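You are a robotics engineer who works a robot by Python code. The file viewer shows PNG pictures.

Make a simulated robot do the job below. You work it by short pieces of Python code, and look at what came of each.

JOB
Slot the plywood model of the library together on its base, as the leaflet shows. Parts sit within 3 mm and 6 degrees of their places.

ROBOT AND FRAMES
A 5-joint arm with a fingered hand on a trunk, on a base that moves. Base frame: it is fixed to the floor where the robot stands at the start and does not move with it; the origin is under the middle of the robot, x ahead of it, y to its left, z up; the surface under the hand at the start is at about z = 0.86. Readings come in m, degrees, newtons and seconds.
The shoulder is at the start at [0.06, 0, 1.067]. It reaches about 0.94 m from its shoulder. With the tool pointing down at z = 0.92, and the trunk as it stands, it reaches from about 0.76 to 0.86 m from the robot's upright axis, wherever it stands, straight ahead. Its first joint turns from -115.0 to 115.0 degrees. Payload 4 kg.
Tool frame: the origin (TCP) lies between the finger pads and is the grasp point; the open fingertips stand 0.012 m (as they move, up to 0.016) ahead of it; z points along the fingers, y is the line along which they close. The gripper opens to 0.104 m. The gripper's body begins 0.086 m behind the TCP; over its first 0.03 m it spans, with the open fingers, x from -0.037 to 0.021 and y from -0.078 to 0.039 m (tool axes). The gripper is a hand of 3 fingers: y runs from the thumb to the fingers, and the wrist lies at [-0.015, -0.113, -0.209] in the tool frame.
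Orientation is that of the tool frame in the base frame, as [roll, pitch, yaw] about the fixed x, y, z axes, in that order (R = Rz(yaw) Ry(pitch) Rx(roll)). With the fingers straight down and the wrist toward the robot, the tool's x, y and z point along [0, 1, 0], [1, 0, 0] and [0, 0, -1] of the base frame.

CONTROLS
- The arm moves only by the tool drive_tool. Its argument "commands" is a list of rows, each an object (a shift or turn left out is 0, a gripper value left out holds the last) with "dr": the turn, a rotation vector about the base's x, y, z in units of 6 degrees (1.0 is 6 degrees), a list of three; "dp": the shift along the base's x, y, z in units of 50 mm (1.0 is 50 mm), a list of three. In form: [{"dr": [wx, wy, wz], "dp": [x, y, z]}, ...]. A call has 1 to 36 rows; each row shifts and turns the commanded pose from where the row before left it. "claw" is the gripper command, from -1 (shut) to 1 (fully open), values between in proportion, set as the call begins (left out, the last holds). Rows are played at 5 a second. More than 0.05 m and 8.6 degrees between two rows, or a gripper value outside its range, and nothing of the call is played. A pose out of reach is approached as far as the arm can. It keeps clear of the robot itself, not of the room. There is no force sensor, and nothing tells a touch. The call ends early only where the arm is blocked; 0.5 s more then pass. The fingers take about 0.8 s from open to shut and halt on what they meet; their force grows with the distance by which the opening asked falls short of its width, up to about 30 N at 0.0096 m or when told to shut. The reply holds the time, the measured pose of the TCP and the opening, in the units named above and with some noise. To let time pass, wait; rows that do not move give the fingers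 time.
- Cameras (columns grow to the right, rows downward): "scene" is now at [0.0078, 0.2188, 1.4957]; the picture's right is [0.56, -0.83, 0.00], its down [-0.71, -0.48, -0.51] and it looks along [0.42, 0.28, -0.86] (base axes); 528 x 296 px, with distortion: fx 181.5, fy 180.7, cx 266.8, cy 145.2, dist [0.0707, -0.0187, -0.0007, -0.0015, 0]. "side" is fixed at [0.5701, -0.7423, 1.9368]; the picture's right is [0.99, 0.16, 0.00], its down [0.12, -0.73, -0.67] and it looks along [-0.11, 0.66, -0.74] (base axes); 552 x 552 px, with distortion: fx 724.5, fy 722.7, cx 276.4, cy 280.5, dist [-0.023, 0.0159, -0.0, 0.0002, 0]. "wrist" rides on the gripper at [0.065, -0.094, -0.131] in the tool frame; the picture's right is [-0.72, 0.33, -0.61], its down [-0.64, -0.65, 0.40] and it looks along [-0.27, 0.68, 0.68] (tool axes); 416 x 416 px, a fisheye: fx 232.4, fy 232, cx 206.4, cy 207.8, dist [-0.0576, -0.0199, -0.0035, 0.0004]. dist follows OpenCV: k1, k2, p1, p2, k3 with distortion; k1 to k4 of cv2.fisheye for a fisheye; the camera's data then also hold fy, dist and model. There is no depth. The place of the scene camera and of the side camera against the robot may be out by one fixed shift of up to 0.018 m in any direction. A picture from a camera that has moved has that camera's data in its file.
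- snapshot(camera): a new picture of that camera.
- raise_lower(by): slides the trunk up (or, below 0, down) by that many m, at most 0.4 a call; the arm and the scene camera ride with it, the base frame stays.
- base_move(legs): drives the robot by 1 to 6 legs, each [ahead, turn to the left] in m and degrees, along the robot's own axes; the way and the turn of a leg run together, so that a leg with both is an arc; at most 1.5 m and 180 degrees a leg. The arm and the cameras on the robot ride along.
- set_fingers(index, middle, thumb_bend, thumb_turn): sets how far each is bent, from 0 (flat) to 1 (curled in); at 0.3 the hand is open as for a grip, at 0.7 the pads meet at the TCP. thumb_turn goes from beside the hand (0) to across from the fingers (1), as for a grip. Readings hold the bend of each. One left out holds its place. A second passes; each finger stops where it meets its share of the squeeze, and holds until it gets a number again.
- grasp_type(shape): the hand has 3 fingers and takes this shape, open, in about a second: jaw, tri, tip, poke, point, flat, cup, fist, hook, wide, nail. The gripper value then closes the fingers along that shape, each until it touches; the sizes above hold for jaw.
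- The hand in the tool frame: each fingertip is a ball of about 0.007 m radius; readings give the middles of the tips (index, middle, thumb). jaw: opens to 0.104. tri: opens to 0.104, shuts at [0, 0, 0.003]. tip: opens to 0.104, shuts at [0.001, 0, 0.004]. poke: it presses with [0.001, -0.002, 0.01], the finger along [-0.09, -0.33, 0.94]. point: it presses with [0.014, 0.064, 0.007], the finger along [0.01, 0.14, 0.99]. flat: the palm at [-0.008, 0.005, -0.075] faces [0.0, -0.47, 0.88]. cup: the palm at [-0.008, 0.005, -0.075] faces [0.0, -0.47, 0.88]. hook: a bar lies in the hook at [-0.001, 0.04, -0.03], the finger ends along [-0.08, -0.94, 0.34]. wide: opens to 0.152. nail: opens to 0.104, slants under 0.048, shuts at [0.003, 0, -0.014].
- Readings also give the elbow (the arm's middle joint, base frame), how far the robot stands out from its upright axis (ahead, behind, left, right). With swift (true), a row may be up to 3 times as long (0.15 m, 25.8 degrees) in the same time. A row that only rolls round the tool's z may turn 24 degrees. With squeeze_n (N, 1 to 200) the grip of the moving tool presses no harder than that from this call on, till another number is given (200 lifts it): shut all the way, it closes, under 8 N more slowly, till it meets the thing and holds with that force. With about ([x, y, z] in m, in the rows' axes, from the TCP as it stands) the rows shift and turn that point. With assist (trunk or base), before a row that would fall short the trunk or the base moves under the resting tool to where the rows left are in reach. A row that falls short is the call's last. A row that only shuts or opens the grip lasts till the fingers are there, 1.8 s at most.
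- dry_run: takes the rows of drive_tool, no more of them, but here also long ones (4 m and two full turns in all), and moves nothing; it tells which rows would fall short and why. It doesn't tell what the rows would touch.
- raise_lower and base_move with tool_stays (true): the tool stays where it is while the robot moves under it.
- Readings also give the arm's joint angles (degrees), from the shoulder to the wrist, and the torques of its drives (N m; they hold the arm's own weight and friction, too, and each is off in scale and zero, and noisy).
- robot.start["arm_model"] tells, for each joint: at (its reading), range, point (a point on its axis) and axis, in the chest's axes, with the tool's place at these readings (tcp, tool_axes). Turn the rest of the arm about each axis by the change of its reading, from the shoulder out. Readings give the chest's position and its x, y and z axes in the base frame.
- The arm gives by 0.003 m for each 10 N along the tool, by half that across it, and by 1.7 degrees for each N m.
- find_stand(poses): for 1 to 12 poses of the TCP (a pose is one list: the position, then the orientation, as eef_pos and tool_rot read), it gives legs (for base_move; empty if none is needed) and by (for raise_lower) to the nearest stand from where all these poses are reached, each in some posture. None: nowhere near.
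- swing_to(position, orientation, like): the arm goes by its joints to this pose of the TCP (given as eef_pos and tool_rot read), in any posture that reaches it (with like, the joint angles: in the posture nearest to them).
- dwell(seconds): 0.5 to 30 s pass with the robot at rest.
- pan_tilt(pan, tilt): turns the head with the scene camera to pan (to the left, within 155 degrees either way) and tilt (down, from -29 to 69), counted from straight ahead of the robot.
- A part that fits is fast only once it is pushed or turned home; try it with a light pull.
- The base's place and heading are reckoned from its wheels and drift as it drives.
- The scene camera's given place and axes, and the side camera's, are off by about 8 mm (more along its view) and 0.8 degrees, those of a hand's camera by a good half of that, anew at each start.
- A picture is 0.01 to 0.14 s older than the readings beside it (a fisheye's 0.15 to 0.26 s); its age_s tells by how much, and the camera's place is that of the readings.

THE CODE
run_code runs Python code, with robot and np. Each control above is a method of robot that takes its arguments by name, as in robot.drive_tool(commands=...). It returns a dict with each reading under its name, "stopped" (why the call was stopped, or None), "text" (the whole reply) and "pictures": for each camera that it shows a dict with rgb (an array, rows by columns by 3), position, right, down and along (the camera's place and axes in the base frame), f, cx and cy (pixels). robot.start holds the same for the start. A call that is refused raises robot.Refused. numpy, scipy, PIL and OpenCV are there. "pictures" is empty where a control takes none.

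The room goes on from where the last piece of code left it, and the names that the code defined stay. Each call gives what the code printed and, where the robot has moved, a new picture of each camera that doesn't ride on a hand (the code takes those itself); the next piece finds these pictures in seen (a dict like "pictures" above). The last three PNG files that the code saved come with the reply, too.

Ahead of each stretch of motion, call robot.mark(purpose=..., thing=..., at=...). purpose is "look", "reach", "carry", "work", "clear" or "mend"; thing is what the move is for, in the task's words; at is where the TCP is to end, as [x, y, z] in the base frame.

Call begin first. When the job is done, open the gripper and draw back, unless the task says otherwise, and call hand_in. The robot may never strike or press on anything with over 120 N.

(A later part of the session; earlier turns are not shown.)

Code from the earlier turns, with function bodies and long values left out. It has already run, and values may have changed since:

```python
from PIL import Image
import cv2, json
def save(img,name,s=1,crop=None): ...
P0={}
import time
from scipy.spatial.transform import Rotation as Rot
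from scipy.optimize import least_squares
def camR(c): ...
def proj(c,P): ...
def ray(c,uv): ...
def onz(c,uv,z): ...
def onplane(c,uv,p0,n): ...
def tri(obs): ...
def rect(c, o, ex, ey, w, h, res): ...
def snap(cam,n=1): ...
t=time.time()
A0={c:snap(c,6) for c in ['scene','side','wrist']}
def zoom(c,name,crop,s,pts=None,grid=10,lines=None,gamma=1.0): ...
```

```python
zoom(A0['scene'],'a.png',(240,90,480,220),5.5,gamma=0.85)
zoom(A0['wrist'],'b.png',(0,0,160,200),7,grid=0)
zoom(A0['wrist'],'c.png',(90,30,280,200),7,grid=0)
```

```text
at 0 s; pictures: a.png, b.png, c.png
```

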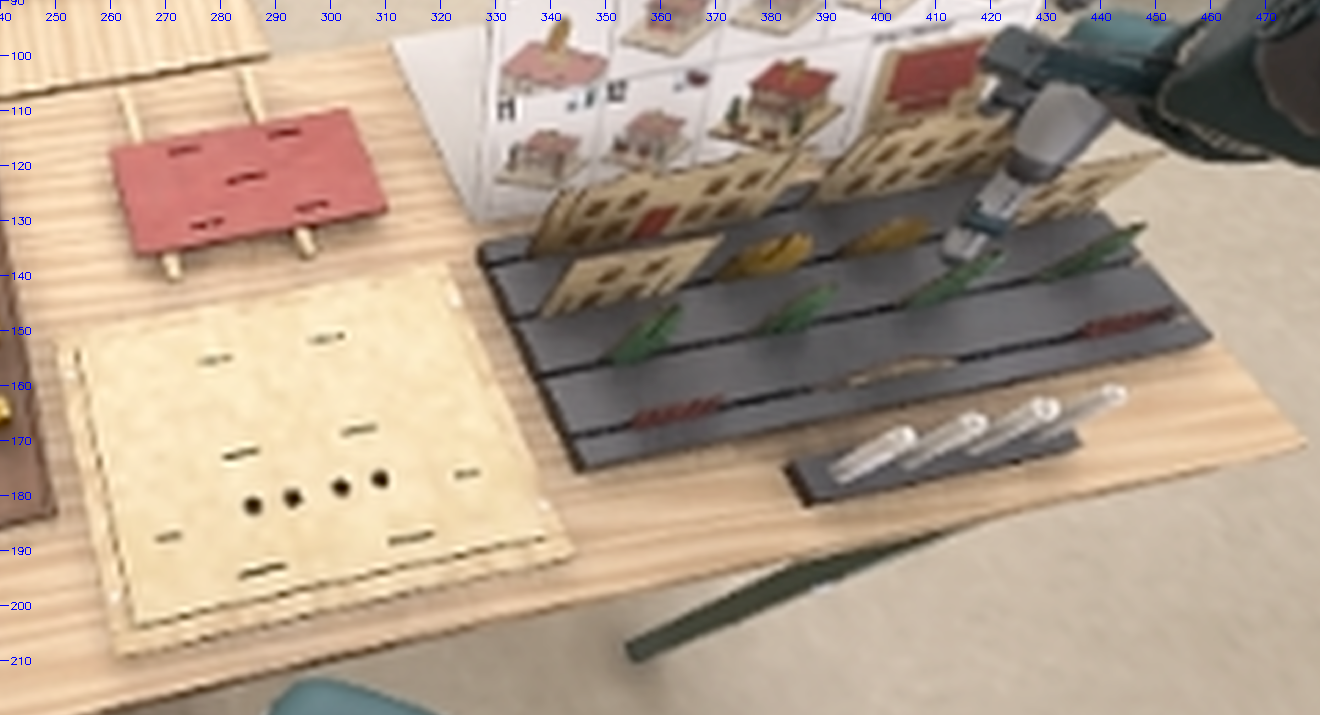

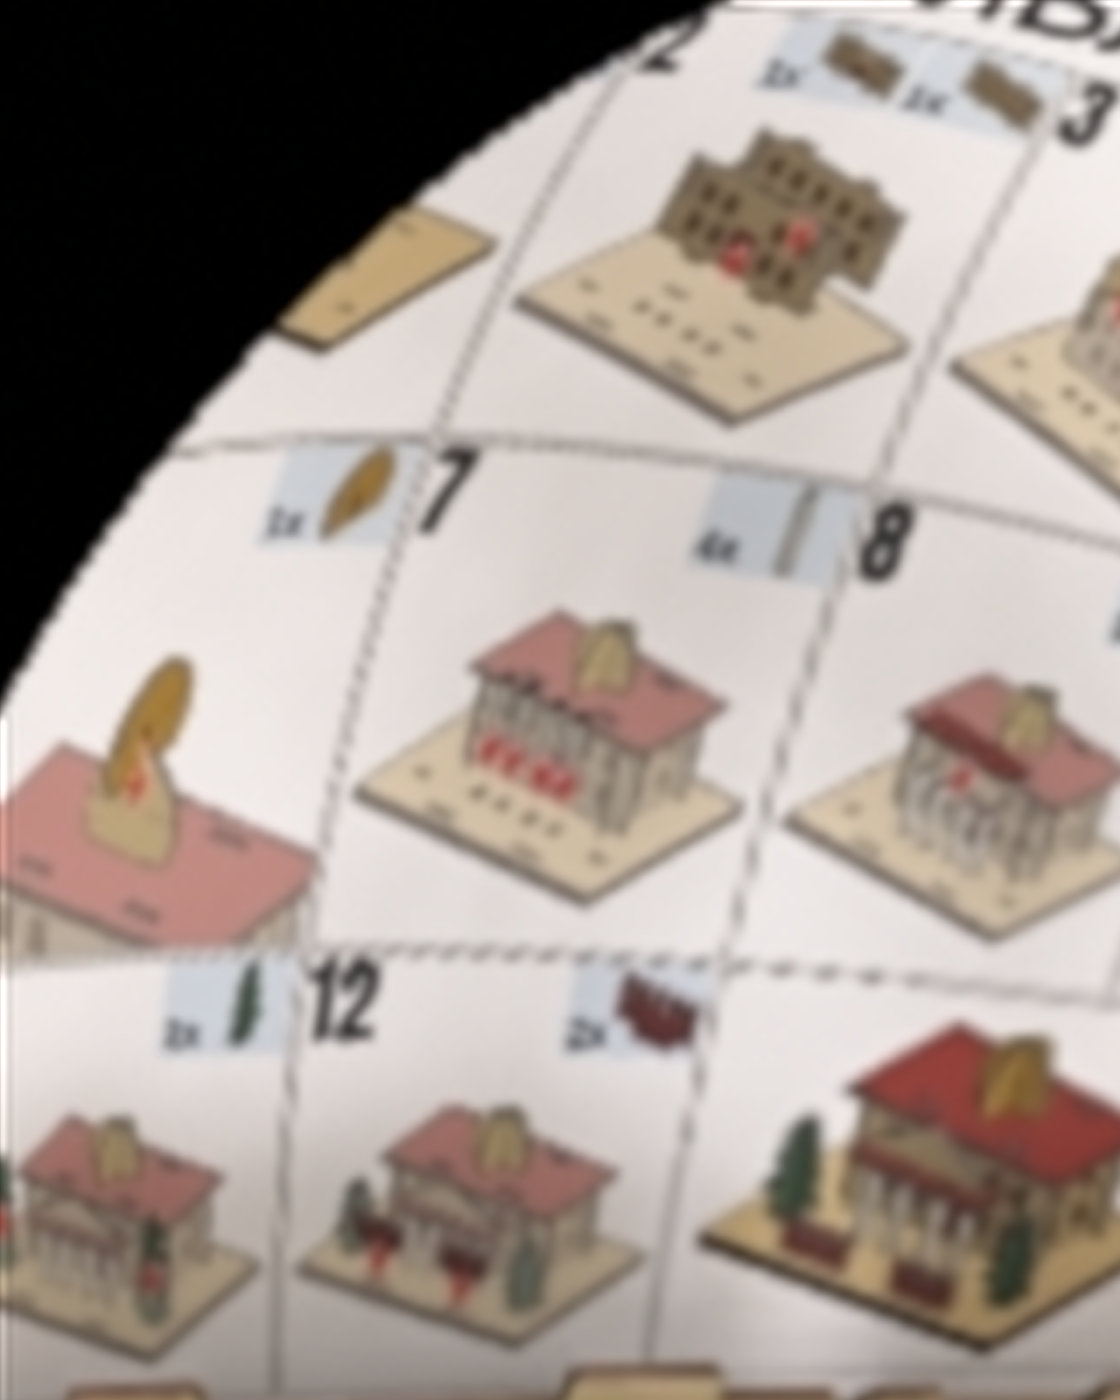

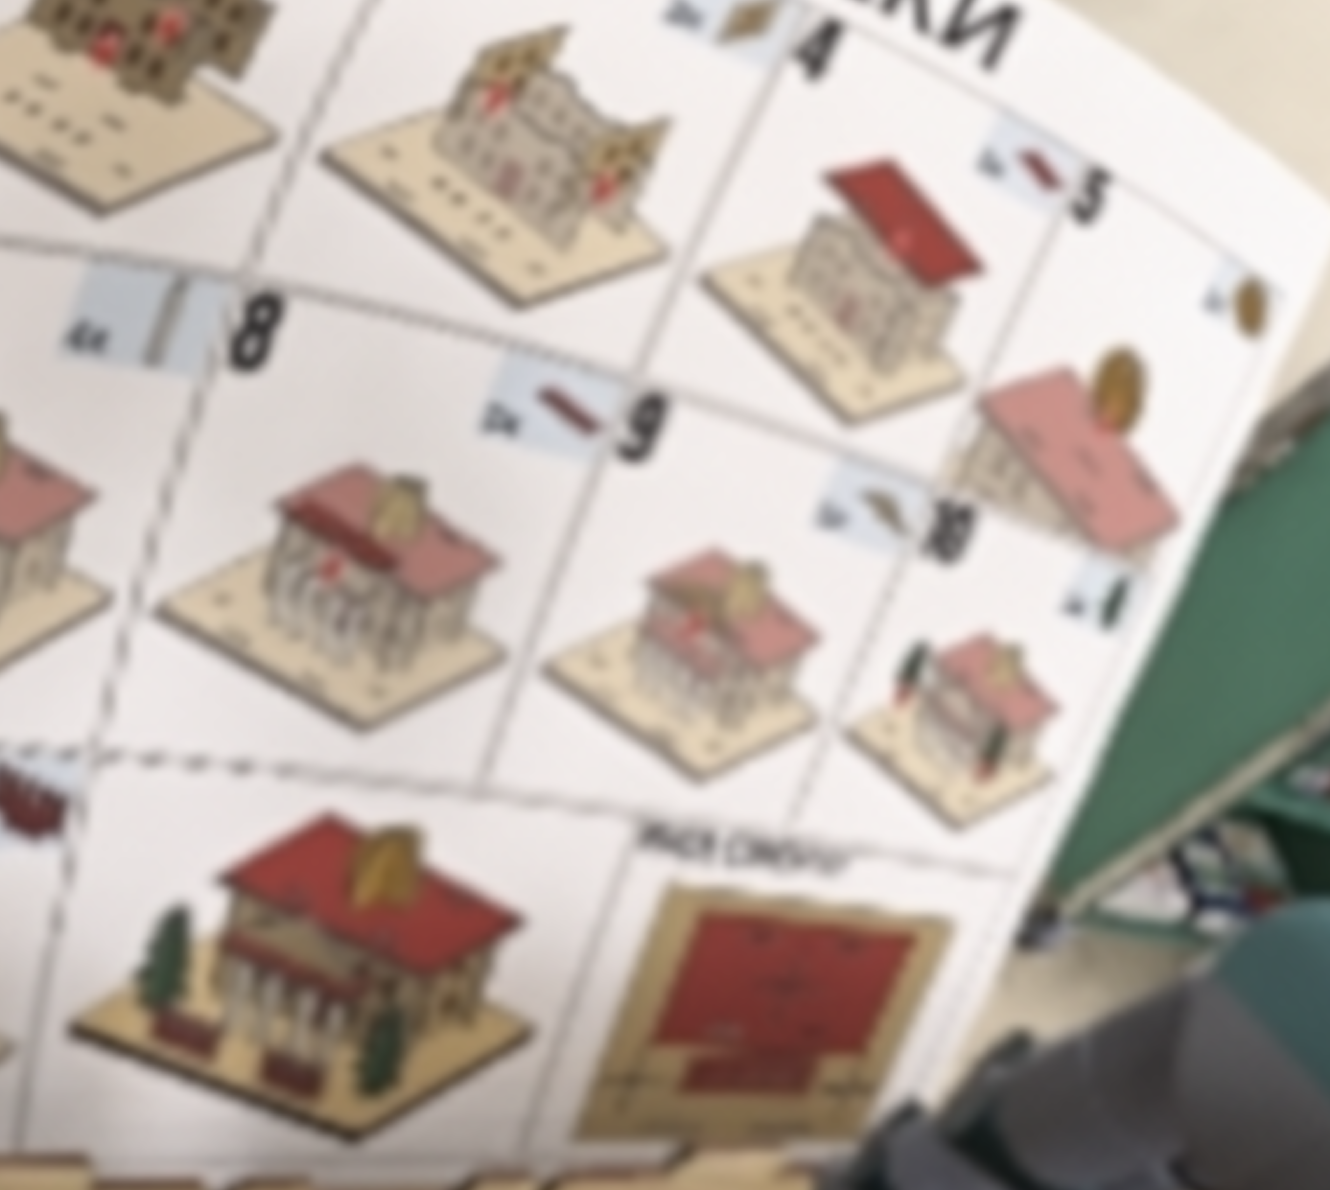

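```python
OBS={
'c1':dict(side=(272.6,350.8),wrist=(141.5,384.5),scene=(404.5,169)),
'c2':dict(side=(288.4,367.8),wrist=(176,371),scene=(417,166.5)),
'c3':dict(side=(304.8,385.4),wrist=(205.5,357),scene=(430,164)),
'c4':dict(side=(322,403.2),wrist=(231.5,342.3),scene=(443,161.5)),
'crBR':dict(side=(335.4,429),wrist=(211,327.5)),
'crFL':dict(side=(258.7,366.6),wrist=(111.5,383.5),scene=(388,180.5)),
'rFL':dict(side=(239.6,309),scene=(346,173.5)),
'rFR':dict(side=(398.8,478),scene=(460.5,150.5)),
'h1':dict(side=(187.5,242.6),scene=(286,182)),
'h2':dict(side=(194.3,249.8),scene=(293,180.5)),
'h3':dict(side=(202.8,258.8),scene=(302,178.7)),
'h4':dict(side=(210,266.3),scene=(309,177)),
'tc':dict(side=(375,523.5),scene=(477.5,169.5),wrist=(269,319)),
'fwTR':dict(side=(377.4,309.5),wrist=(133.5,199.3)),
'lTL':dict(side=(391.3,137.3),scene=(334.5,46.5)),
'lTR':dict(wrist=(282,62),scene=(452.4,28.6)),
'dA':dict(side=(343.6,333),wrist=(106,257.5)),
's1TR':dict(side=(323,299.5),wrist=(59,253.5),scene=(371.7,132.8)),
's2TL':dict(side=(404.2,372),wrist=(222.5,231)),
'roofBL':dict(side=(289.8,176.5),scene=(259.8,116.5)),
'roofBR':dict(side=(345.3,223.3),scene=(303.5,109.5)),
'bFR':dict(side=(212.3,306),scene=(339,187.3)),
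'bFL':dict(side=(143,230.6),scene=(264.8,203.3)),
}
def adj(c,d):
    c=dict(c); R=Rot.from_rotvec(d[3:6]).as_matrix()
    c['position']=np.asarray(c['position'])+d[:3]
    for k in['right','down','along']: c[k]=R@np.asarray(c[k])
    return c
names=list(OBS)
X0=np.array([tri([(A0[k],v) for k,v in OBS[n].items()])[0] for n in names])
cams=['side','scene','wrist']
def toolR(r): return Rot.from_euler('xyz',r['tool_rot'],degrees=True).as_matrix()
st=robot.start
tips=np.array(st['eef_pos'])+np.array(st['fingertips'])@toolR(st).T
def res(x):
    C={k:adj(A0[k],x[6*i:6*i+6]) for i,k in enumerate(cams)}
    X=x[18:].reshape(-1,3); r=[]
    for n,p in zip(names,X):
        for k,v in OBS[n].items(): r+=list((proj(C[k],p)-v)/0.6)
    r+=list(x[0:3]/0.012)+list(x[3:6]/0.01)+list(x[6:9]/0.012)+list(x[9:12]/0.01)+list(x[12:15]/0.003)+list(x[15:18]/0.006)
    r+=list((proj(C['side'],tips[2])-(312,307))/1)+list((proj(C['side'],tips[1])-(384.5,321.5))/1)
    ix=lambda n:names.index(n)
    for g in (['c1','c2','c3','c4'],['h1','h2','h3','h4','bFR','bFL'],['rFL','rFR'],['crBR','crFL'],['s1TR','s2TL']):
        z=X[[ix(n) for n in g],2]; r+=list((z-z.mean())/0.0005)
    return np.array(r)
s=least_squares(res,np.r_[np.zeros(18),X0.ravel()],loss='soft_l1')
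print(np.round(s.x[:18].reshape(3,6),4),np.sqrt(np.mean(s.fun**2)))
B0={k:adj(A0[k],s.x[6*i:6*i+6]) for i,k in enumerate(cams)}
XP=dict(zip(names,s.x[18:].reshape(-1,3)))
for n in names: print(n,np.round(XP[n],4),{k:np.round(proj(B0[k],XP[n])-v,1) for k,v in OBS[n].items()})
for k in cams: print(k,proj(B0[k],tips))
d=XP['rFR']-XP['rFL'];print(np.degrees(np.arctan2(d[1],d[0])),np.linalg.norm(d))
d=XP['bFR']-XP['bFL'];print(np.degrees(np.arctan2(d[1],d[0])),np.linalg.norm(d))
```

```text
[[-0.0014 -0.0006 -0.0076 -0.0005 -0.0056  0.0027]
 [ 0.0055 -0.0033 -0.0122 -0.0148  0.014   0.0047]
 [-0.0006  0.0026  0.0028  0.0026  0.0004 -0.0034]] 0.6431308640316659
c1 [ 0.4452 -0.0195  0.9337] {'side': array([0.1, 0.4]), 'wrist': array([-0.2,  0. ]), 'scene': array([ 0.1, -0. ])}
c2 [ 0.4771 -0.0489  0.9336] {'side': array([0.1, 0.1]), 'wrist': array([-0.2,  0.1]), 'scene': array([ 0.3, -0.2])}
c3 [ 0.5081 -0.0784  0.9335] {'side': array([-0.4, -0.2]), 'wrist': array([ 0.3, -0.1]), 'scene': array([-0.1, -0.2])}
c4 [ 0.5403 -0.1082  0.9336] {'side': array([-0.4,  0.2]), 'wrist': array([ 0.2, -0.1]), 'scene': array([-0.4, -0.5])}
crBR [ 0.5672 -0.1142  0.8719] {'side': array([-0.1, -0.2]), 'wrist': array([ 0.2, -0.1])}
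crFL [ 0.4194 -0.0131  0.872 ] {'side': array([0.2, 0.4]), 'wrist': array([-0.5,  0.1]), 'scene': array([0.3, 0. ])}
rFL [0.3595 0.1116 0.8739] {'side': array([ 0.2, -0.3]), 'scene': array([0.2, 0.6])}
rFR [ 0.6762 -0.1864  0.874 ] {'side': array([ 0.1, -0. ]), 'scene': array([-0.1,  0.4])}
h1 [0.2167 0.2706 0.8696] {'side': array([-0. ,  0.1]), 'scene': array([-0.1, -0.1])}
h2 [0.2354 0.253  0.8696] {'side': array([-0.1,  0. ]), 'scene': array([ 0. , -0.1])}
h3 [0.2586 0.2308 0.8696] {'side': array([-0. ,  0.1]), 'scene': array([-0.1, -0.1])}
h4 [0.2778 0.2132 0.8696] {'side': array([0. , 0.1]), 'scene': array([-0.1,  0. ])}
tc [ 0.6465 -0.2585  0.8546] {'side': array([ 0.2, -0.1]), 'scene': array([0.2, 0.3]), 'wrist': array([-0.1,  0.1])}
fwTR [0.6104 0.0868 0.951 ] {'side': array([-1.6,  0.7]), 'wrist': array([ 0.1, -0.6])}
lTL [0.5996 0.3542 1.1253] {'side': array([-0.,  0.]), 'scene': array([-0., -0.])}
lTR [0.9069 0.0706 1.1186] {'wrist': array([-0., -0.]), 'scene': array([0., 0.])}
dA [0.5596 0.0704 0.8953] {'side': array([ 0., -0.]), 'wrist': array([-0.,  0.])}
s1TR [0.5152 0.1114 0.9412] {'side': array([ 0.4, -3.2]), 'wrist': array([0.2, 0.3]), 'scene': array([-0.4,  0.2])}
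s2TL [ 0.6677 -0.0297  0.9413] {'side': array([ 0.3, -0.1]), 'wrist': array([-0.1,  0.3])}
roofBL [0.3934 0.507  0.8779] {'side': array([ 0.1, -0.1]), 'scene': array([0.1, 0.3])}
roofBR [0.5319 0.3757 0.878 ] {'side': array([-0.,  0.]), 'scene': array([-0. , -0.1])}
bFR [0.3052 0.1128 0.8695] {'side': array([-0.2, -0. ]), 'scene': array([ 0.2, -0.5])}
bFL [0.1159 0.2898 0.8696] {'side': array([ 0.1, -0.1]), 'scene': array([0.1, 0.1])}
side [[384.18708089 312.38121556]
 [383.73540725 321.7464742 ]
 [312.76361194 306.21172074]]
scene [[421.8560064  109.10437991]
 [427.62979168 111.81731284]
 [414.39417313 135.55546067]]
wrist [[218.59555801 200.96276811]
 [230.93164099 213.85614194]
 [170.76345927 323.40404252]]
-43.25620253879698 0.43494043271939853
-43.07353695842769 0.2591543969905385
at 0 s; pictures: none, as the robot has not moved
```

```python
TH=np.radians(-43.2)
U=np.array([np.cos(TH),np.sin(TH),0]); V=np.array([-np.sin(TH),np.cos(TH),0]); Z=np.array([0,0,1.])
O=(XP['bFR']+XP['bFL'])/2+0.11*V
print(O)
def W(p): return O+np.asarray(p,float)@np.array([U,V,Z])
def Tb(p): return (np.asarray(p,float)-O)@np.array([U,V,Z]).T
for n in names: print(n,np.round(Tb(XP[n])*1000,1))
print('robot',Tb([0,0,0])*1000,'shoulder',Tb([0.06,0,1.067])*1000,'tcp',Tb(st['eef_pos'])*1000)
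def ruler(a,x0,y0,res,sx=1,sy=-1,step=10):
    a=np.ascontiguousarray(a); h,w=a.shape[:2]
    for k in range(-200,200):
        x=k*step; X=int(round((x-x0)*sx/res))
        if 0<=X<w:
            cv2.line(a,(X,0),(X,7),(0,0,255),1); cv2.line(a,(X,h-1),(X,h-8),(0,0,255),1)
            if k%2==0: cv2.putText(a,str(x),(X-10,19),0,0.36,(0,0,255),1)
        Y=int(round((x-y0)*sy/res))
        if 0<=Y<h:
            cv2.line(a,(0,Y),(7,Y),(0,0,255),1); cv2.line(a,(w-1,Y),(w-8,Y),(0,0,255),1)
            if k%2==0 or step/res>25: cv2.putText(a,str(x),(9,Y+4),0,0.36,(0,0,255),1)
    return a
def topv(c,u0,u1,v0,v1,z,res):
    return ruler(rect(c,W(np.array([u0,v1,z])/1000),U,-V,(u1-u0)/1000,(v1-v0)/1000,res/1000),u0,v1,res)
def facev(c,u0,u1,z0,z1,v,res):
    return ruler(rect(c,W(np.array([u0,v,z1])/1000),U,-Z,(u1-u0)/1000,(z1-z0)/1000,res/1000),u0,z1,res)
def show(name,*ims,ax=0):
    if ax==0:
        w=max(i.shape[1] for i in ims); a=np.vstack([np.pad(i,((0,4),(0,w-i.shape[1]),(0,0))) for i in ims])
    else:
        h=max(i.shape[0] for i in ims); a=np.hstack([np.pad(i,((0,h-i.shape[0]),(0,4),(0,0))) for i in ims])
    Image.fromarray(a).save(name)
show('a.png',topv(B0['side'],-160,160,-140,140,0,0.25))
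show('b.png',topv(B0['side'],150,680,-180,160,4.4,0.4))
show('c.png',topv(B0['scene'],-520,200,-180,350,0,0.55))
```

```text
[0.28582816 0.28145476 0.86953649]
c1 [ 322.2 -110.2   64.2]
c2 [ 365.6 -109.9   64.1]
c3 [ 408.4 -110.1   63.9]
c4 [ 452.3 -109.9   64.1]
crBR [475.9 -95.8   2.3]
crFL [ 299.  -123.3    2.5]
rFL [170.  -73.4   4.4]
rFR [604.9 -73.8   4.5]
h1 [-43.  -55.3   0. ]
h2 [-17.3 -55.3   0. ]
h3 [ 14.9 -55.6   0.1]
h4 [ 40.9 -55.3   0.1]
tc [ 632.5 -146.7  -14.9]
fwTR [369.8  80.3  81.4]
lTL [178.9 267.8 255.8]
lTR [597.  271.4 249. ]
dA [344.   33.6  25.8]
s1TR [283.6  33.   71.7]
s2TL [491.4  34.6  71.8]
roofBL [-76.  238.1   8.4]
roofBR [114.9 237.2   8.5]
bFR [ 129.6 -109.7   -0. ]
bFL [-129.6 -110.3    0. ]
robot [ -15.69072083 -400.83453575 -869.53648652] shoulder [  28.04739682 -359.76170939  197.46351348] tcp [380.36089579   0.43923236 150.06351348]
at 0 s; pictures: a.png, b.png, c.png
```

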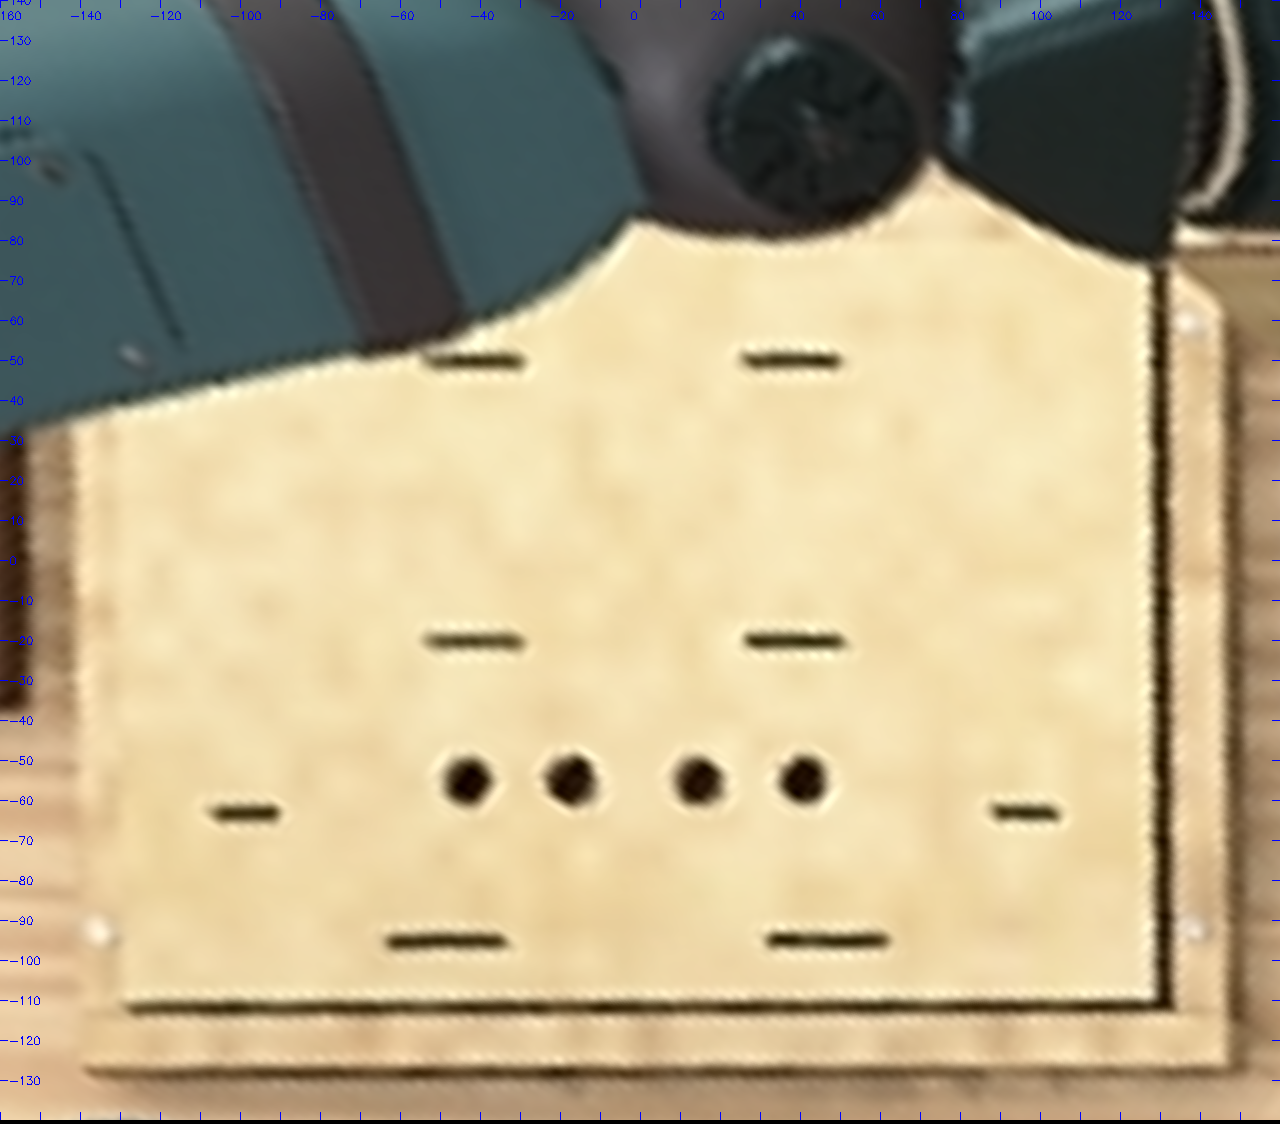

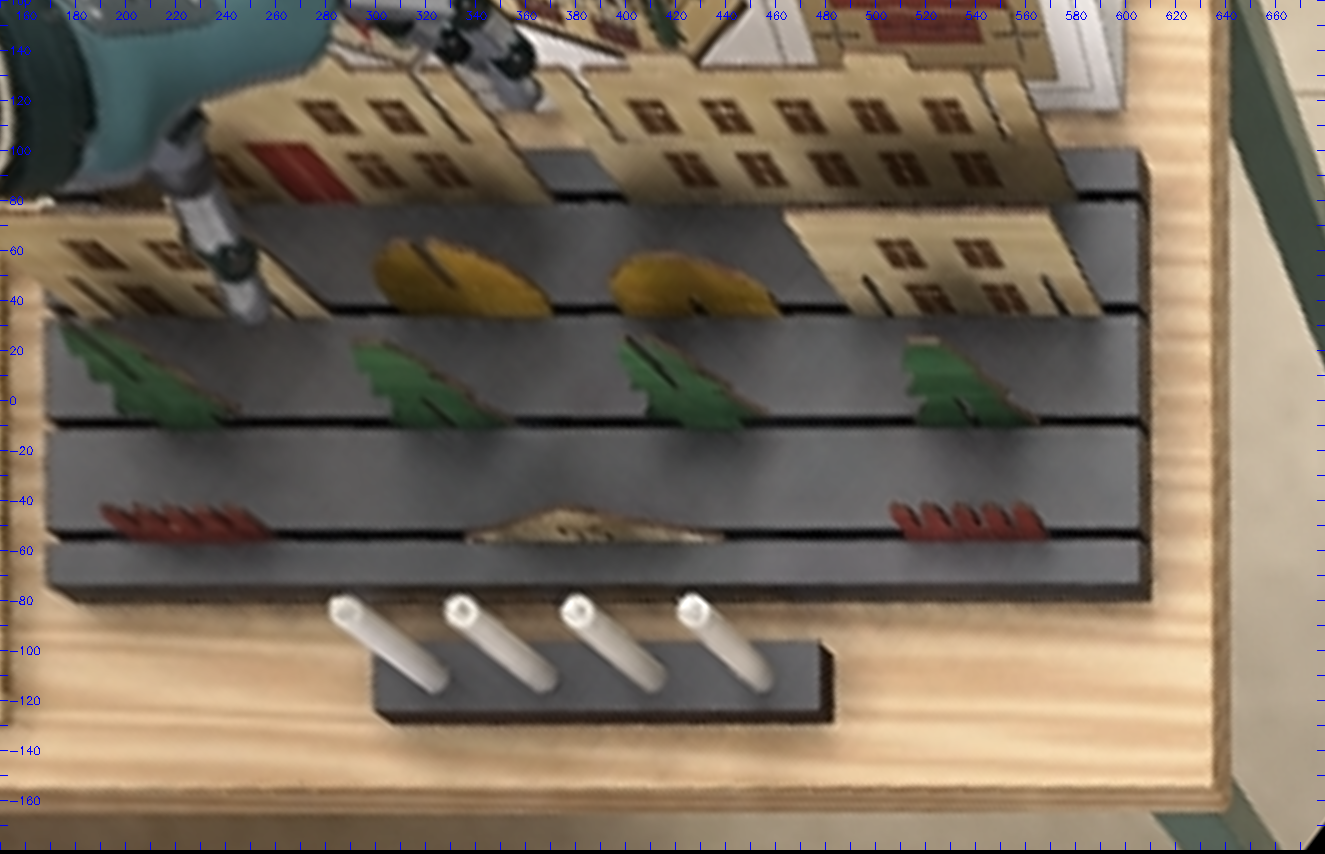

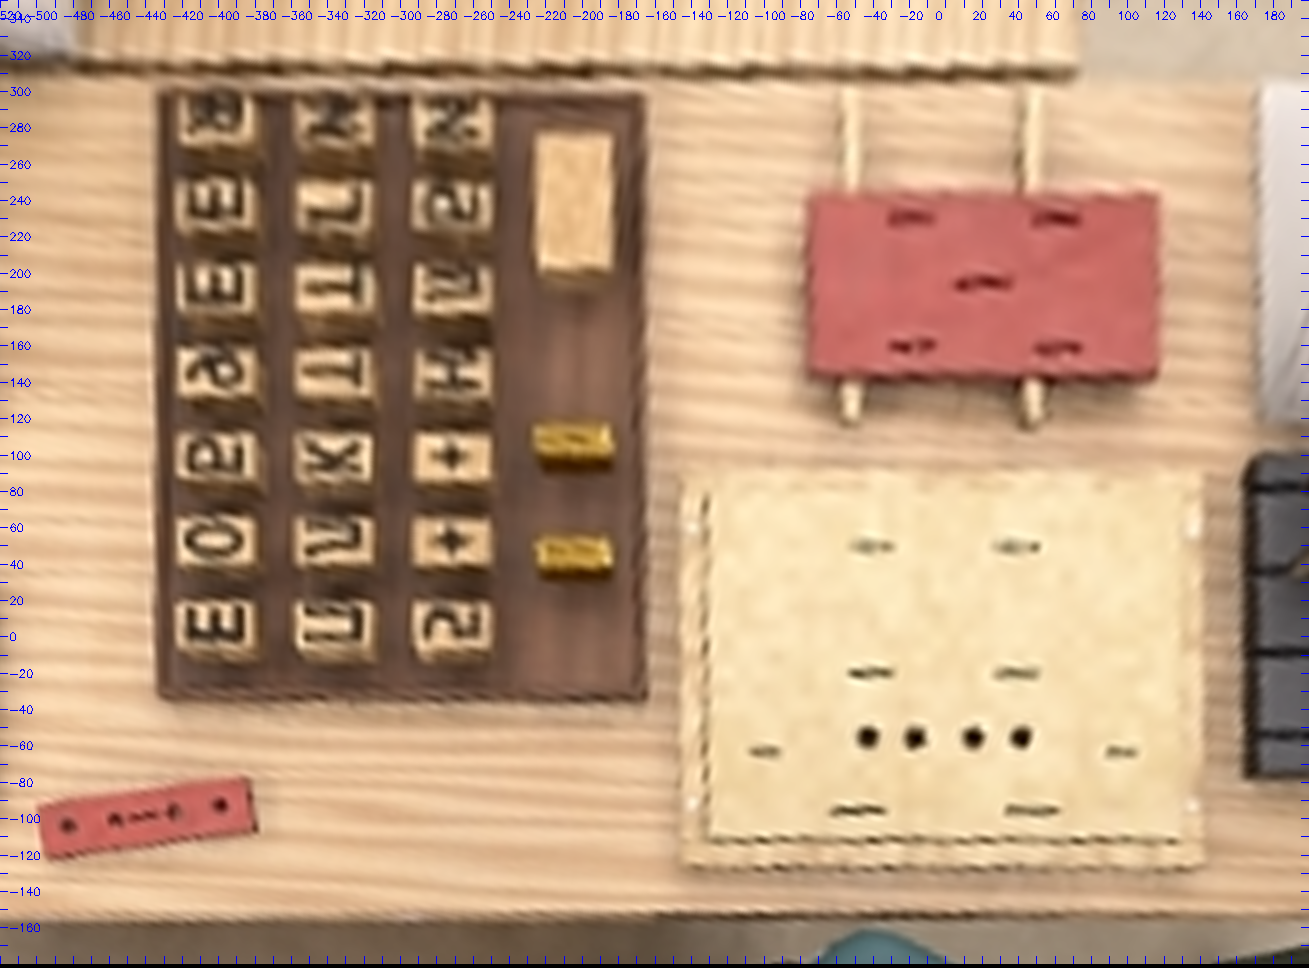

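```python
g=lambda a:(255*(a/255.)**0.75).astype(np.uint8)
show('a.png',g(facev(B0['side'],170,610,-5,105,79.5,0.3)),g(facev(B0['wrist'],170,610,-5,105,79.5,0.3)),g(facev(B0['side'],170,610,-5,85,34.5,0.3)))
show('b.png',g(facev(B0['side'],170,610,-5,85,-10.5,0.3)),g(facev(B0['side'],170,610,-5,50,-55.5,0.3)),g(facev(B0['side'],170,610,-10,80,-110,0.3)),g(facev(B0['wrist'],170,610,-5,85,34.5,0.3)))
```

```text
at 0 s; pictures: a.png, b.png
```

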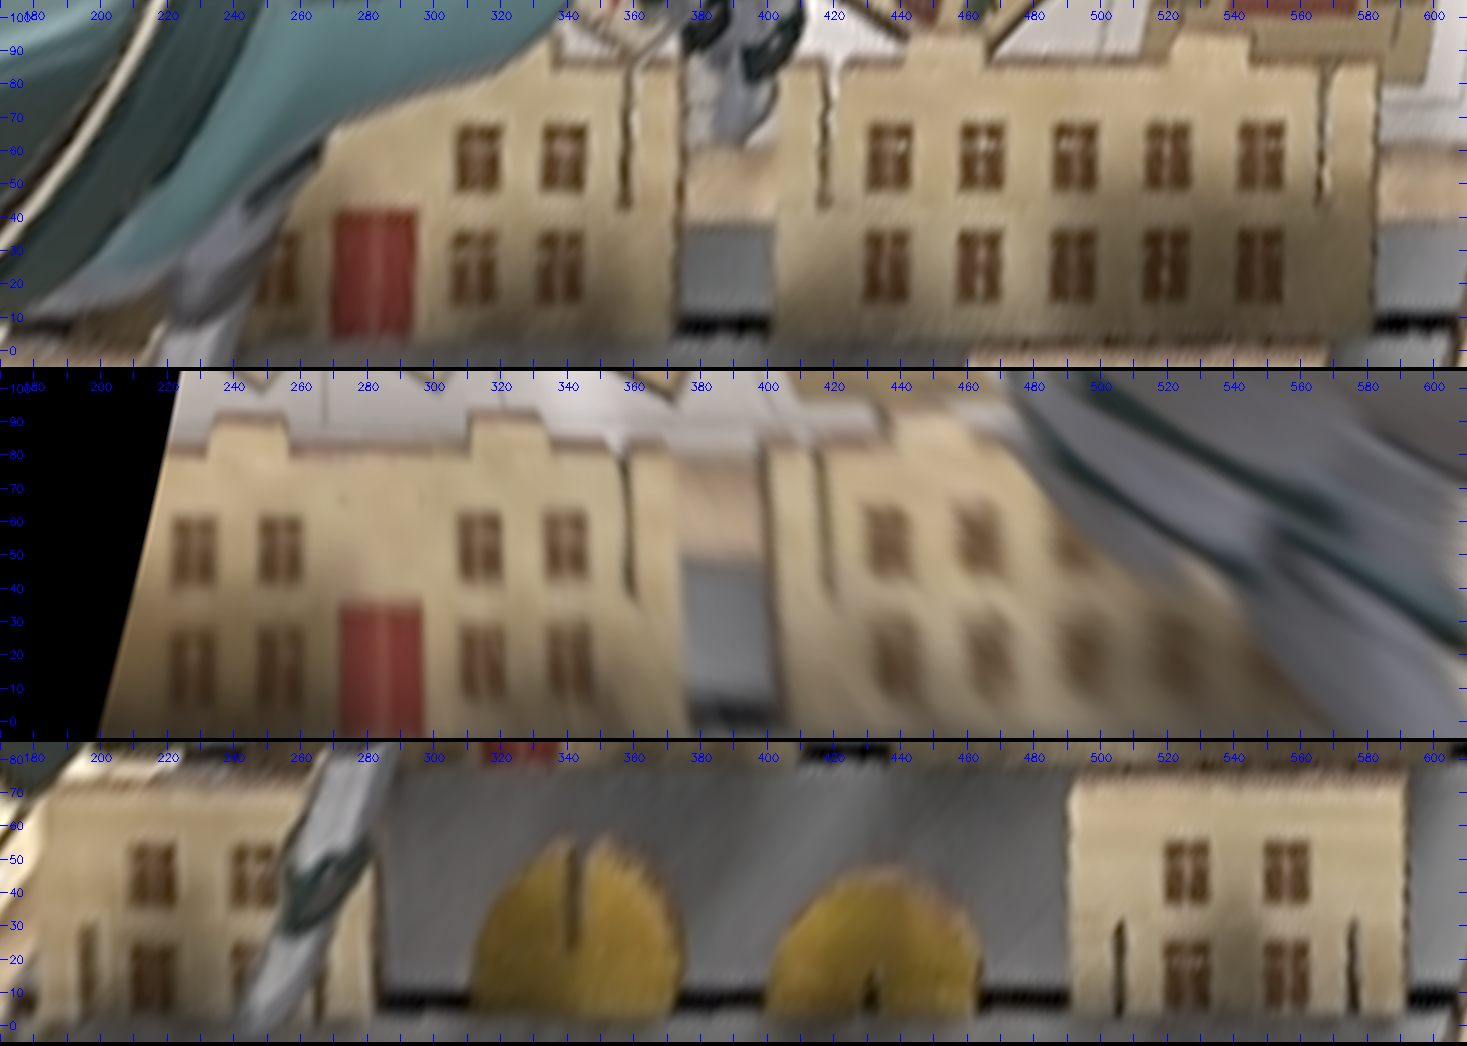

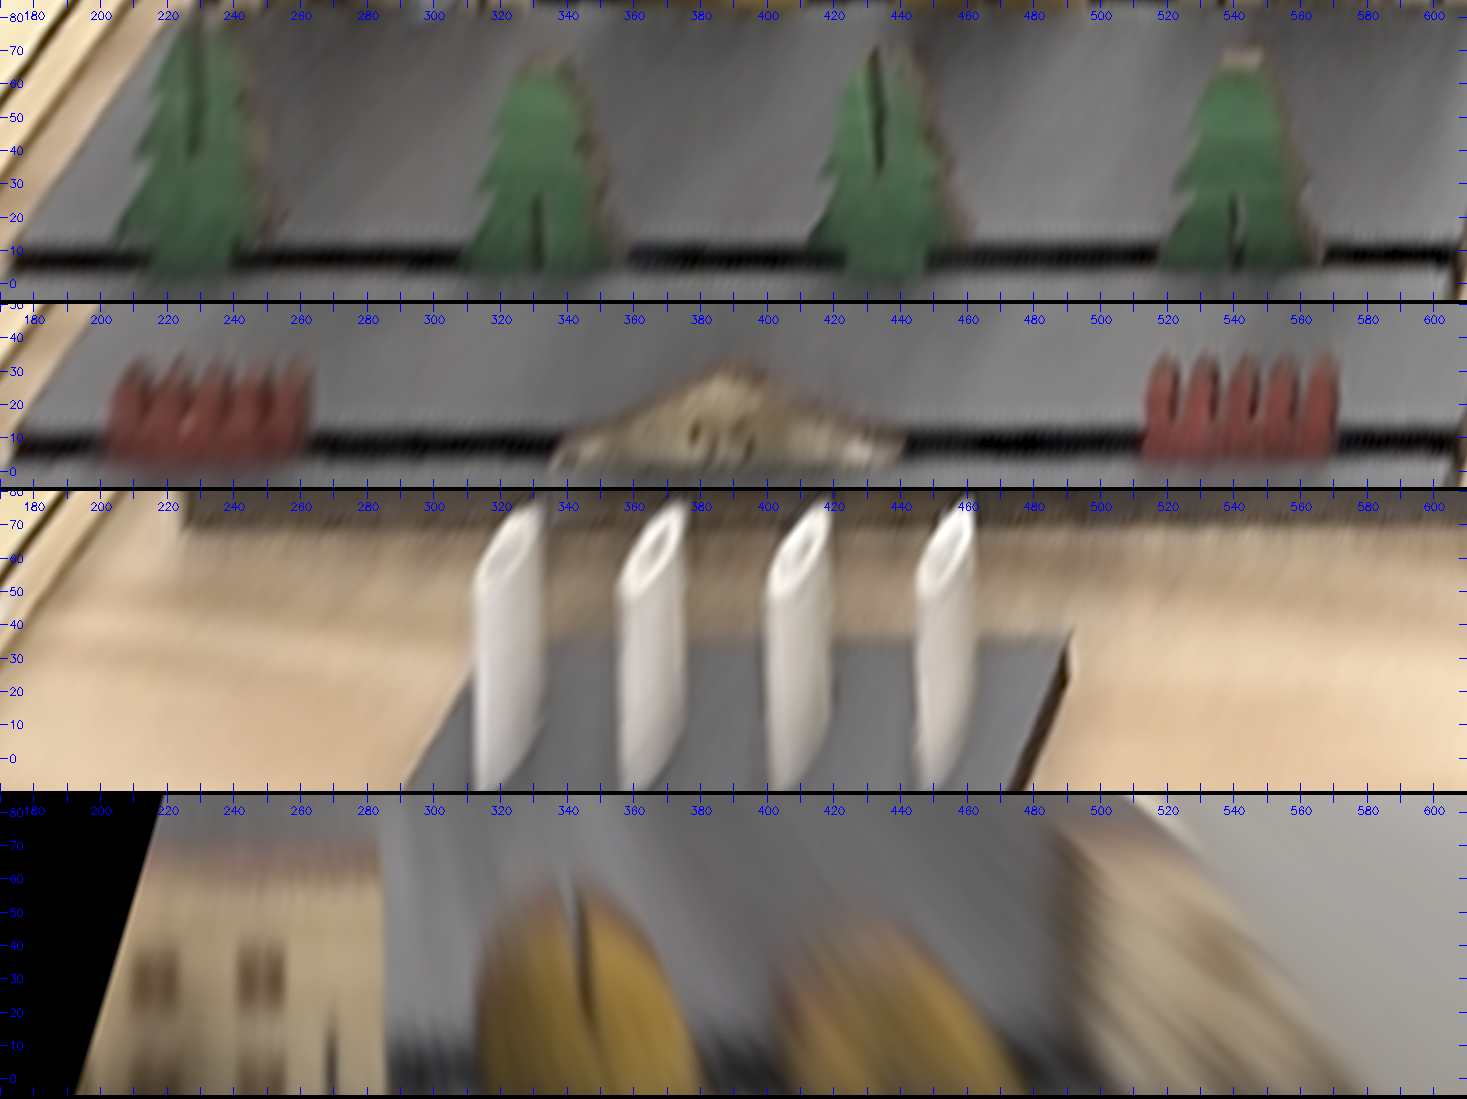

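```python
for i in range(3):
    r=robot.snapshot(camera='wrist'); c=r['pictures']['wrist']; print([k for k in r if k!='pictures'],c['position'],c['right'],c['along'])
print('leg foot',Tb(onz(B0['scene'],[(355,209)],0.0))*1000)
print('leg',Tb(tri([(B0['side'],(362,530)),(B0['scene'],(400,187))])[0])*1000)
AM=robot.start['arm_model']
JI=[0,1,3,5,6]
def fk_chest(q):
    R=np.eye(3); t=np.zeros(3)
    for i,a in zip(JI,q):
        ax=np.array(AM['axis'][i]); ax=ax/np.linalg.norm(ax); p=np.array(AM['point'][i])
        Ri=Rot.from_rotvec(ax*np.radians(a-AM['at'][i])).as_matrix()
        t=t+R@(p-Ri@p); R=R@Ri
    T0=np.array(AM['tool_axes']).T; u,s_,vt=np.linalg.svd(T0); T0=u@vt
    return R@np.array(AM['tcp'])+t, R@T0
q0=[AM['at'][i] for i in JI]
print(fk_chest(q0))
T0=fk_chest(q0)[1]
print('roll axis in tool',T0.T@np.array(AM['axis'][6]),'wrist in tool',T0.T@(np.array(AM['point'][5])-AM['tcp']))
def rows_between(poses):
    rows=[]
    for (p0,R0),(p1,R1) in zip(poses[:-1],poses[1:]):
        rows.append(dict(dp=[float(x) for x in (p1-p0)/0.05],dr=[float(x) for x in np.degrees(Rot.from_matrix(R1@R0.T).as_rotvec())/6]))
    return rows
ch=np.array([0.0,0.0,1.0667])
for sgn in (1,-1):
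    ps=[]
    for a in np.linspace(0,110,23):
        q=list(q0); q[0]-=sgn*a; p,R=fk_chest(q); ps.append((p+ch,R))
    r=robot.dry_run(commands=rows_between(ps)); print(sgn,r['text'])
```

```text
['stopped', 'text', 'taken'] [0.471  0.0844 1.1489] [ 0.3305 -0.7202  0.6099] [ 0.684  -0.2625 -0.6807]
['stopped', 'text', 'taken'] [0.471  0.0844 1.1489] [ 0.3305 -0.7202  0.6099] [ 0.684  -0.2625 -0.6807]
['stopped', 'text', 'taken'] [0.471  0.0844 1.1489] [ 0.3305 -0.7202  0.6099] [ 0.684  -0.2625 -0.6807]
leg foot [[ 575.93046856 -119.0878661  -869.53648652]]
leg [ 555.73889883  -93.49365085 -284.40112956]
(array([ 0.5639,  0.0206, -0.0472]), array([[-3.59966799e-03,  9.99993515e-01, -1.09357719e-04],
       [ 9.99980001e-01,  3.60018798e-03,  5.19971598e-03],
       [ 5.20007597e-03, -9.06382804e-05, -9.99986475e-01]]))
roll axis in tool [-1.93469056e-05  6.01791172e-01  7.98656156e-01] wrist in tool [-0.01510361 -0.11347799 -0.20927108]
1 would fall short: row 21, 22 (row 21: the arm would meet the robot's body; short by 0.005 m and 1.0 degrees; the last pose is in reach with the trunk moved by 0.35 m; with assist the robot looks for a place from which the rows are in reach)
fingertips at the last pose, as now bent (base frame): [[-0.157, 0.519, 1.016], [-0.142, 0.526, 1.015], [-0.111, 0.411, 1.017]]
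-1 every row is in reach
fingertips at the last pose, as now bent (base frame): [[-0.107, -0.537, 1.016], [-0.123, -0.532, 1.015], [-0.073, -0.425, 1.017]]
at 0 s; pictures: scene, side
```

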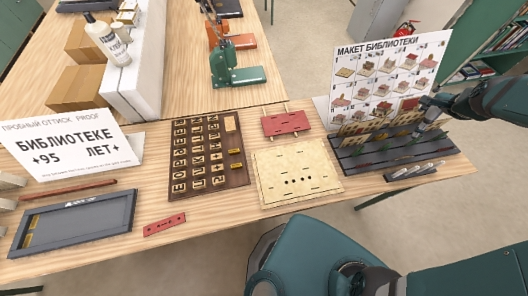

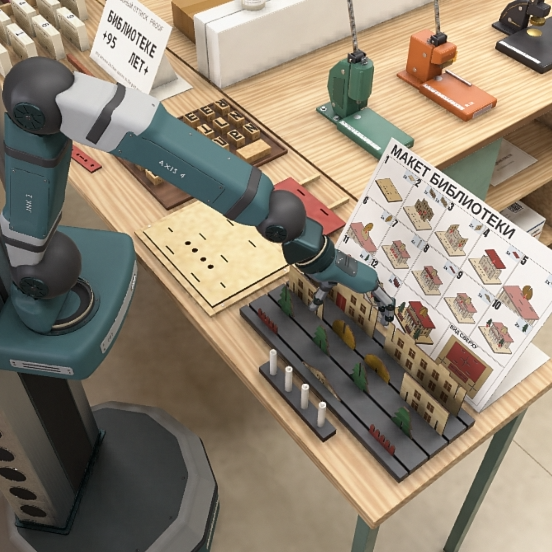

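```python
robot.mark(purpose='look',thing='floor along the table',at=[0.563,0.021,1.02])
r=robot.pan_tilt(pan=150,tilt=55)
print(r['text'])
S1=snap('scene',2)
print({k:v for k,v in S1.items() if k not in('rgb','replies')})
c=r['pictures'].get('wrist'); print(list(r['pictures']))
c=snap('wrist'); print(c['position'],c['right'],c['along'])
show('a.png',topv(S1,-2000,800,-2000,300,-869,2.5))
save(S1['rgb'],'b.png',2.4)
```

```text
time: 2.4
eef_pos: [0.5634, 0.0214, 1.0196]
tool_rot: [-180.0, -0.2, 90.2]
opening: 0.1034
shape: jaw
bend: [0.3, 0.3, 0.3, 0.97]
fingertips: [[0.0062, 0.058, 0.0018], [-0.0118, 0.0587, 0.0039], [0.0001, -0.0586, 0.0023]]
joint angles: [-0.6, 6.8, 0.0, 117.8, 0.0, 18.4, 0.5]
joint torques: [-0.09, -14.05, -0.42, -8.15, -0.14, -0.58, 0.08]
elbow: [0.1396, 0.0014, 1.3993]
trunk travel left (down, up): [-0.58, 0.41]
robot x, y, heading: [-0.0021, 0.0005, 0.1]
stands out: [0.64, 0.286, 0.326, 0.326]
chest position: [0.0011, 0.0007, 1.0667]
chest axes: [[1.0, 0.0, 0.0], [0.0, 1.0, -0.0001], [0.0, 0.0001, 1.0]]
head pan, tilt: [150.0, 55.1]
{'position': array([-0.1364,  0.2172,  1.5022]), 'right': array([ 5.005e-01,  8.658e-01, -1.000e-04]), 'down': array([ 0.71  , -0.4105, -0.5722]), 'along': array([-0.4955,  0.2863, -0.8201]), 'f': 181.5, 'cx': 266.8, 'cy': 145.2, 'fy': 180.7, 'dist': array([ 0.0707, -0.0187, -0.0007, -0.0015,  0.    ]), 'model': 'radial', 'age_s': 0.052}
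[]
[0.471  0.0844 1.1489] [ 0.3305 -0.7202  0.6099] [ 0.6839 -0.2625 -0.6807]
at 2 s; pictures: scene, side, a.png, b.png
```

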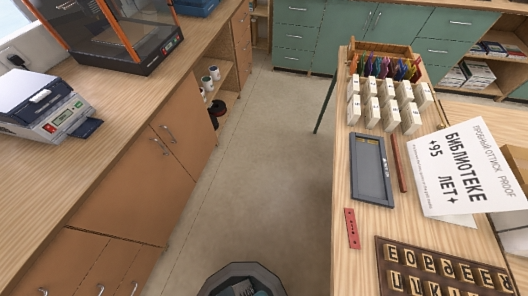

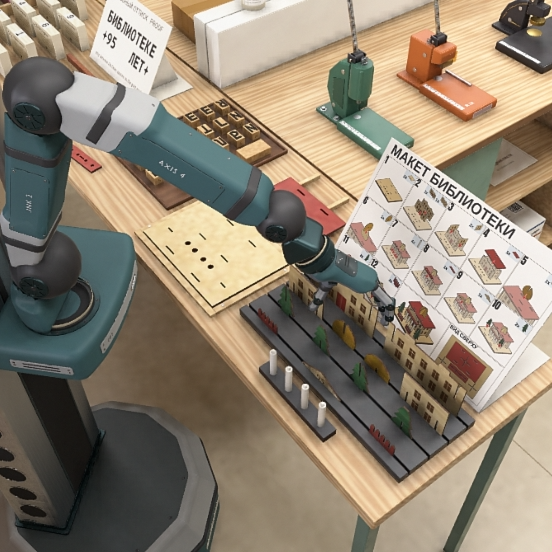

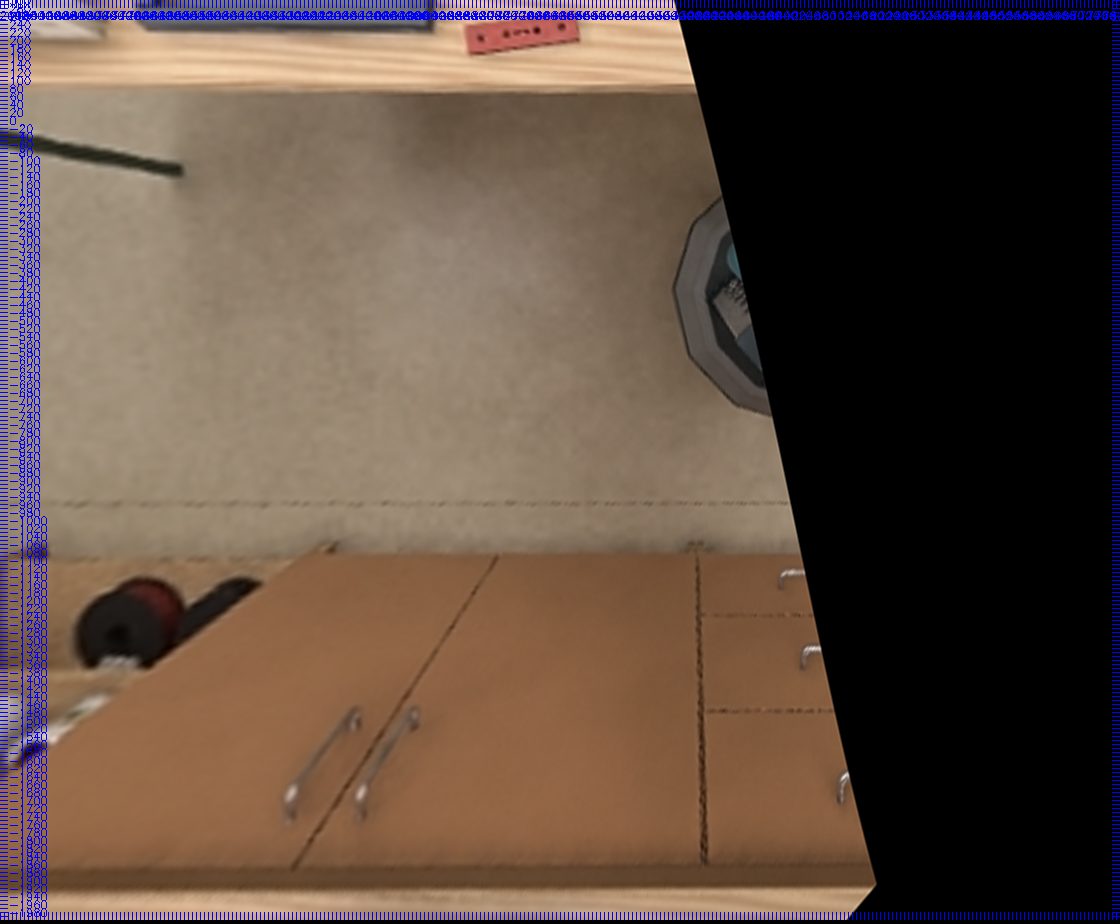

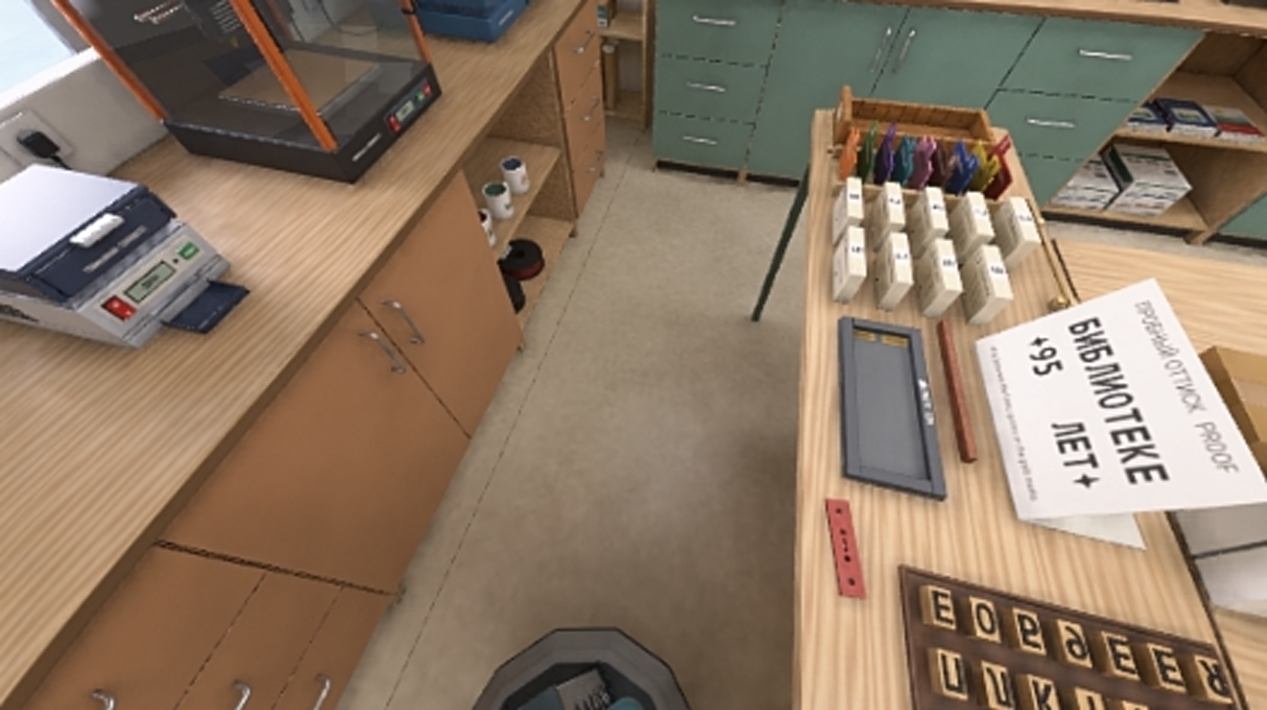

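```python
def Rz(d): return Rot.from_euler('z',d,degrees=True).as_matrix()
def Rv(ax,d):
    ax=np.asarray(ax,float); return Rot.from_rotvec(ax/np.linalg.norm(ax)*np.radians(d)).as_matrix()
def rv(R): return np.degrees(Rot.from_matrix(R).as_rotvec())
QLO=np.array([-112,-18,2,-115,-172.]);QHI=np.array([112,155,147,115,172.])
def fk(q,base):
    p,R=fk_chest(q); B=Rz(base[2]); return B@p+np.array([base[0],base[1],base[3]]),B@R
def ik(p,R,base,q0,axis=(0,0,1)):
    # returns q, left-over turn (deg) about axis, error
    def f(x):
        p1,R1=fk(x[:5],base); return np.r_[(p1-p)*1000,rv(R1@(Rv(axis,x[5])@R).T)*5]
    s=least_squares(f,np.r_[q0,0.],xtol=1e-10,ftol=1e-12)
    return s.x[:5],s.x[5],np.linalg.norm(s.fun)
RDOWN=np.array([[0,1,0],[1,0,0],[0,0,-1.]]).T
b0=(0,0,0,1.0667)
ps=[]
for a in np.linspace(0,90,10):
    q=list(q0); q[0]-=a; ps.append(fk(q,b0))
qq=q
for reach,z in [(0.5,1.1),(0.40,1.1),(0.40,1.0),(0.40,0.93),(0.40,0.86),(0.5,0.86),(0.6,0.86),(0.72,0.86),(0.72,1.0),(0.6,1.1)]:
    qq,d,e=ik(np.array([0.045,reach,z]),Rz(90)@RDOWN,b0,qq); print(reach,z,np.round(qq,1),round(d,2),round(e,3)); ps.append(fk(qq,b0))
print(robot.dry_run(commands=rows_between(ps))['text'])
```

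```text
0.5 1.1 [-90.    1.  110.7  31.3   0. ] -0.02 0.0
0.4 1.1 [-90.  -15.9 127.3  31.7   0. ] -0.03 0.0
0.4 1.0 [-90.   -7.9 137.8  13.1   0. ] -0.03 0.0
0.4 0.93 [-90.    1.9 142.2  -1.1   0. ] -0.03 0.0
0.4 0.86 [-90.   14.7 143.9 -15.5   0. ] -0.03 0.0
0.5 0.86 [-90.   25.1 125.1  -7.2   0. ] -0.02 0.0
0.6 0.86 [-90.   36.3 103.9   2.8   0. ] -0.02 0.0
0.72 0.86 [-90.   53.1  71.6  18.3   0. ] -0.01 0.0
0.72 1.0 [-90.   43.1  65.9  34.1   0. ] -0.01 0.0
0.6 1.1 [-90.   17.4  90.   35.6   0. ] -0.02 0.0
every row is in reach
fingertips at the last pose, as now bent (base frame): [[0.039, 0.658, 1.097], [0.056, 0.659, 1.096], [0.045, 0.541, 1.098]]
at 2 s; pictures: scene, side
```

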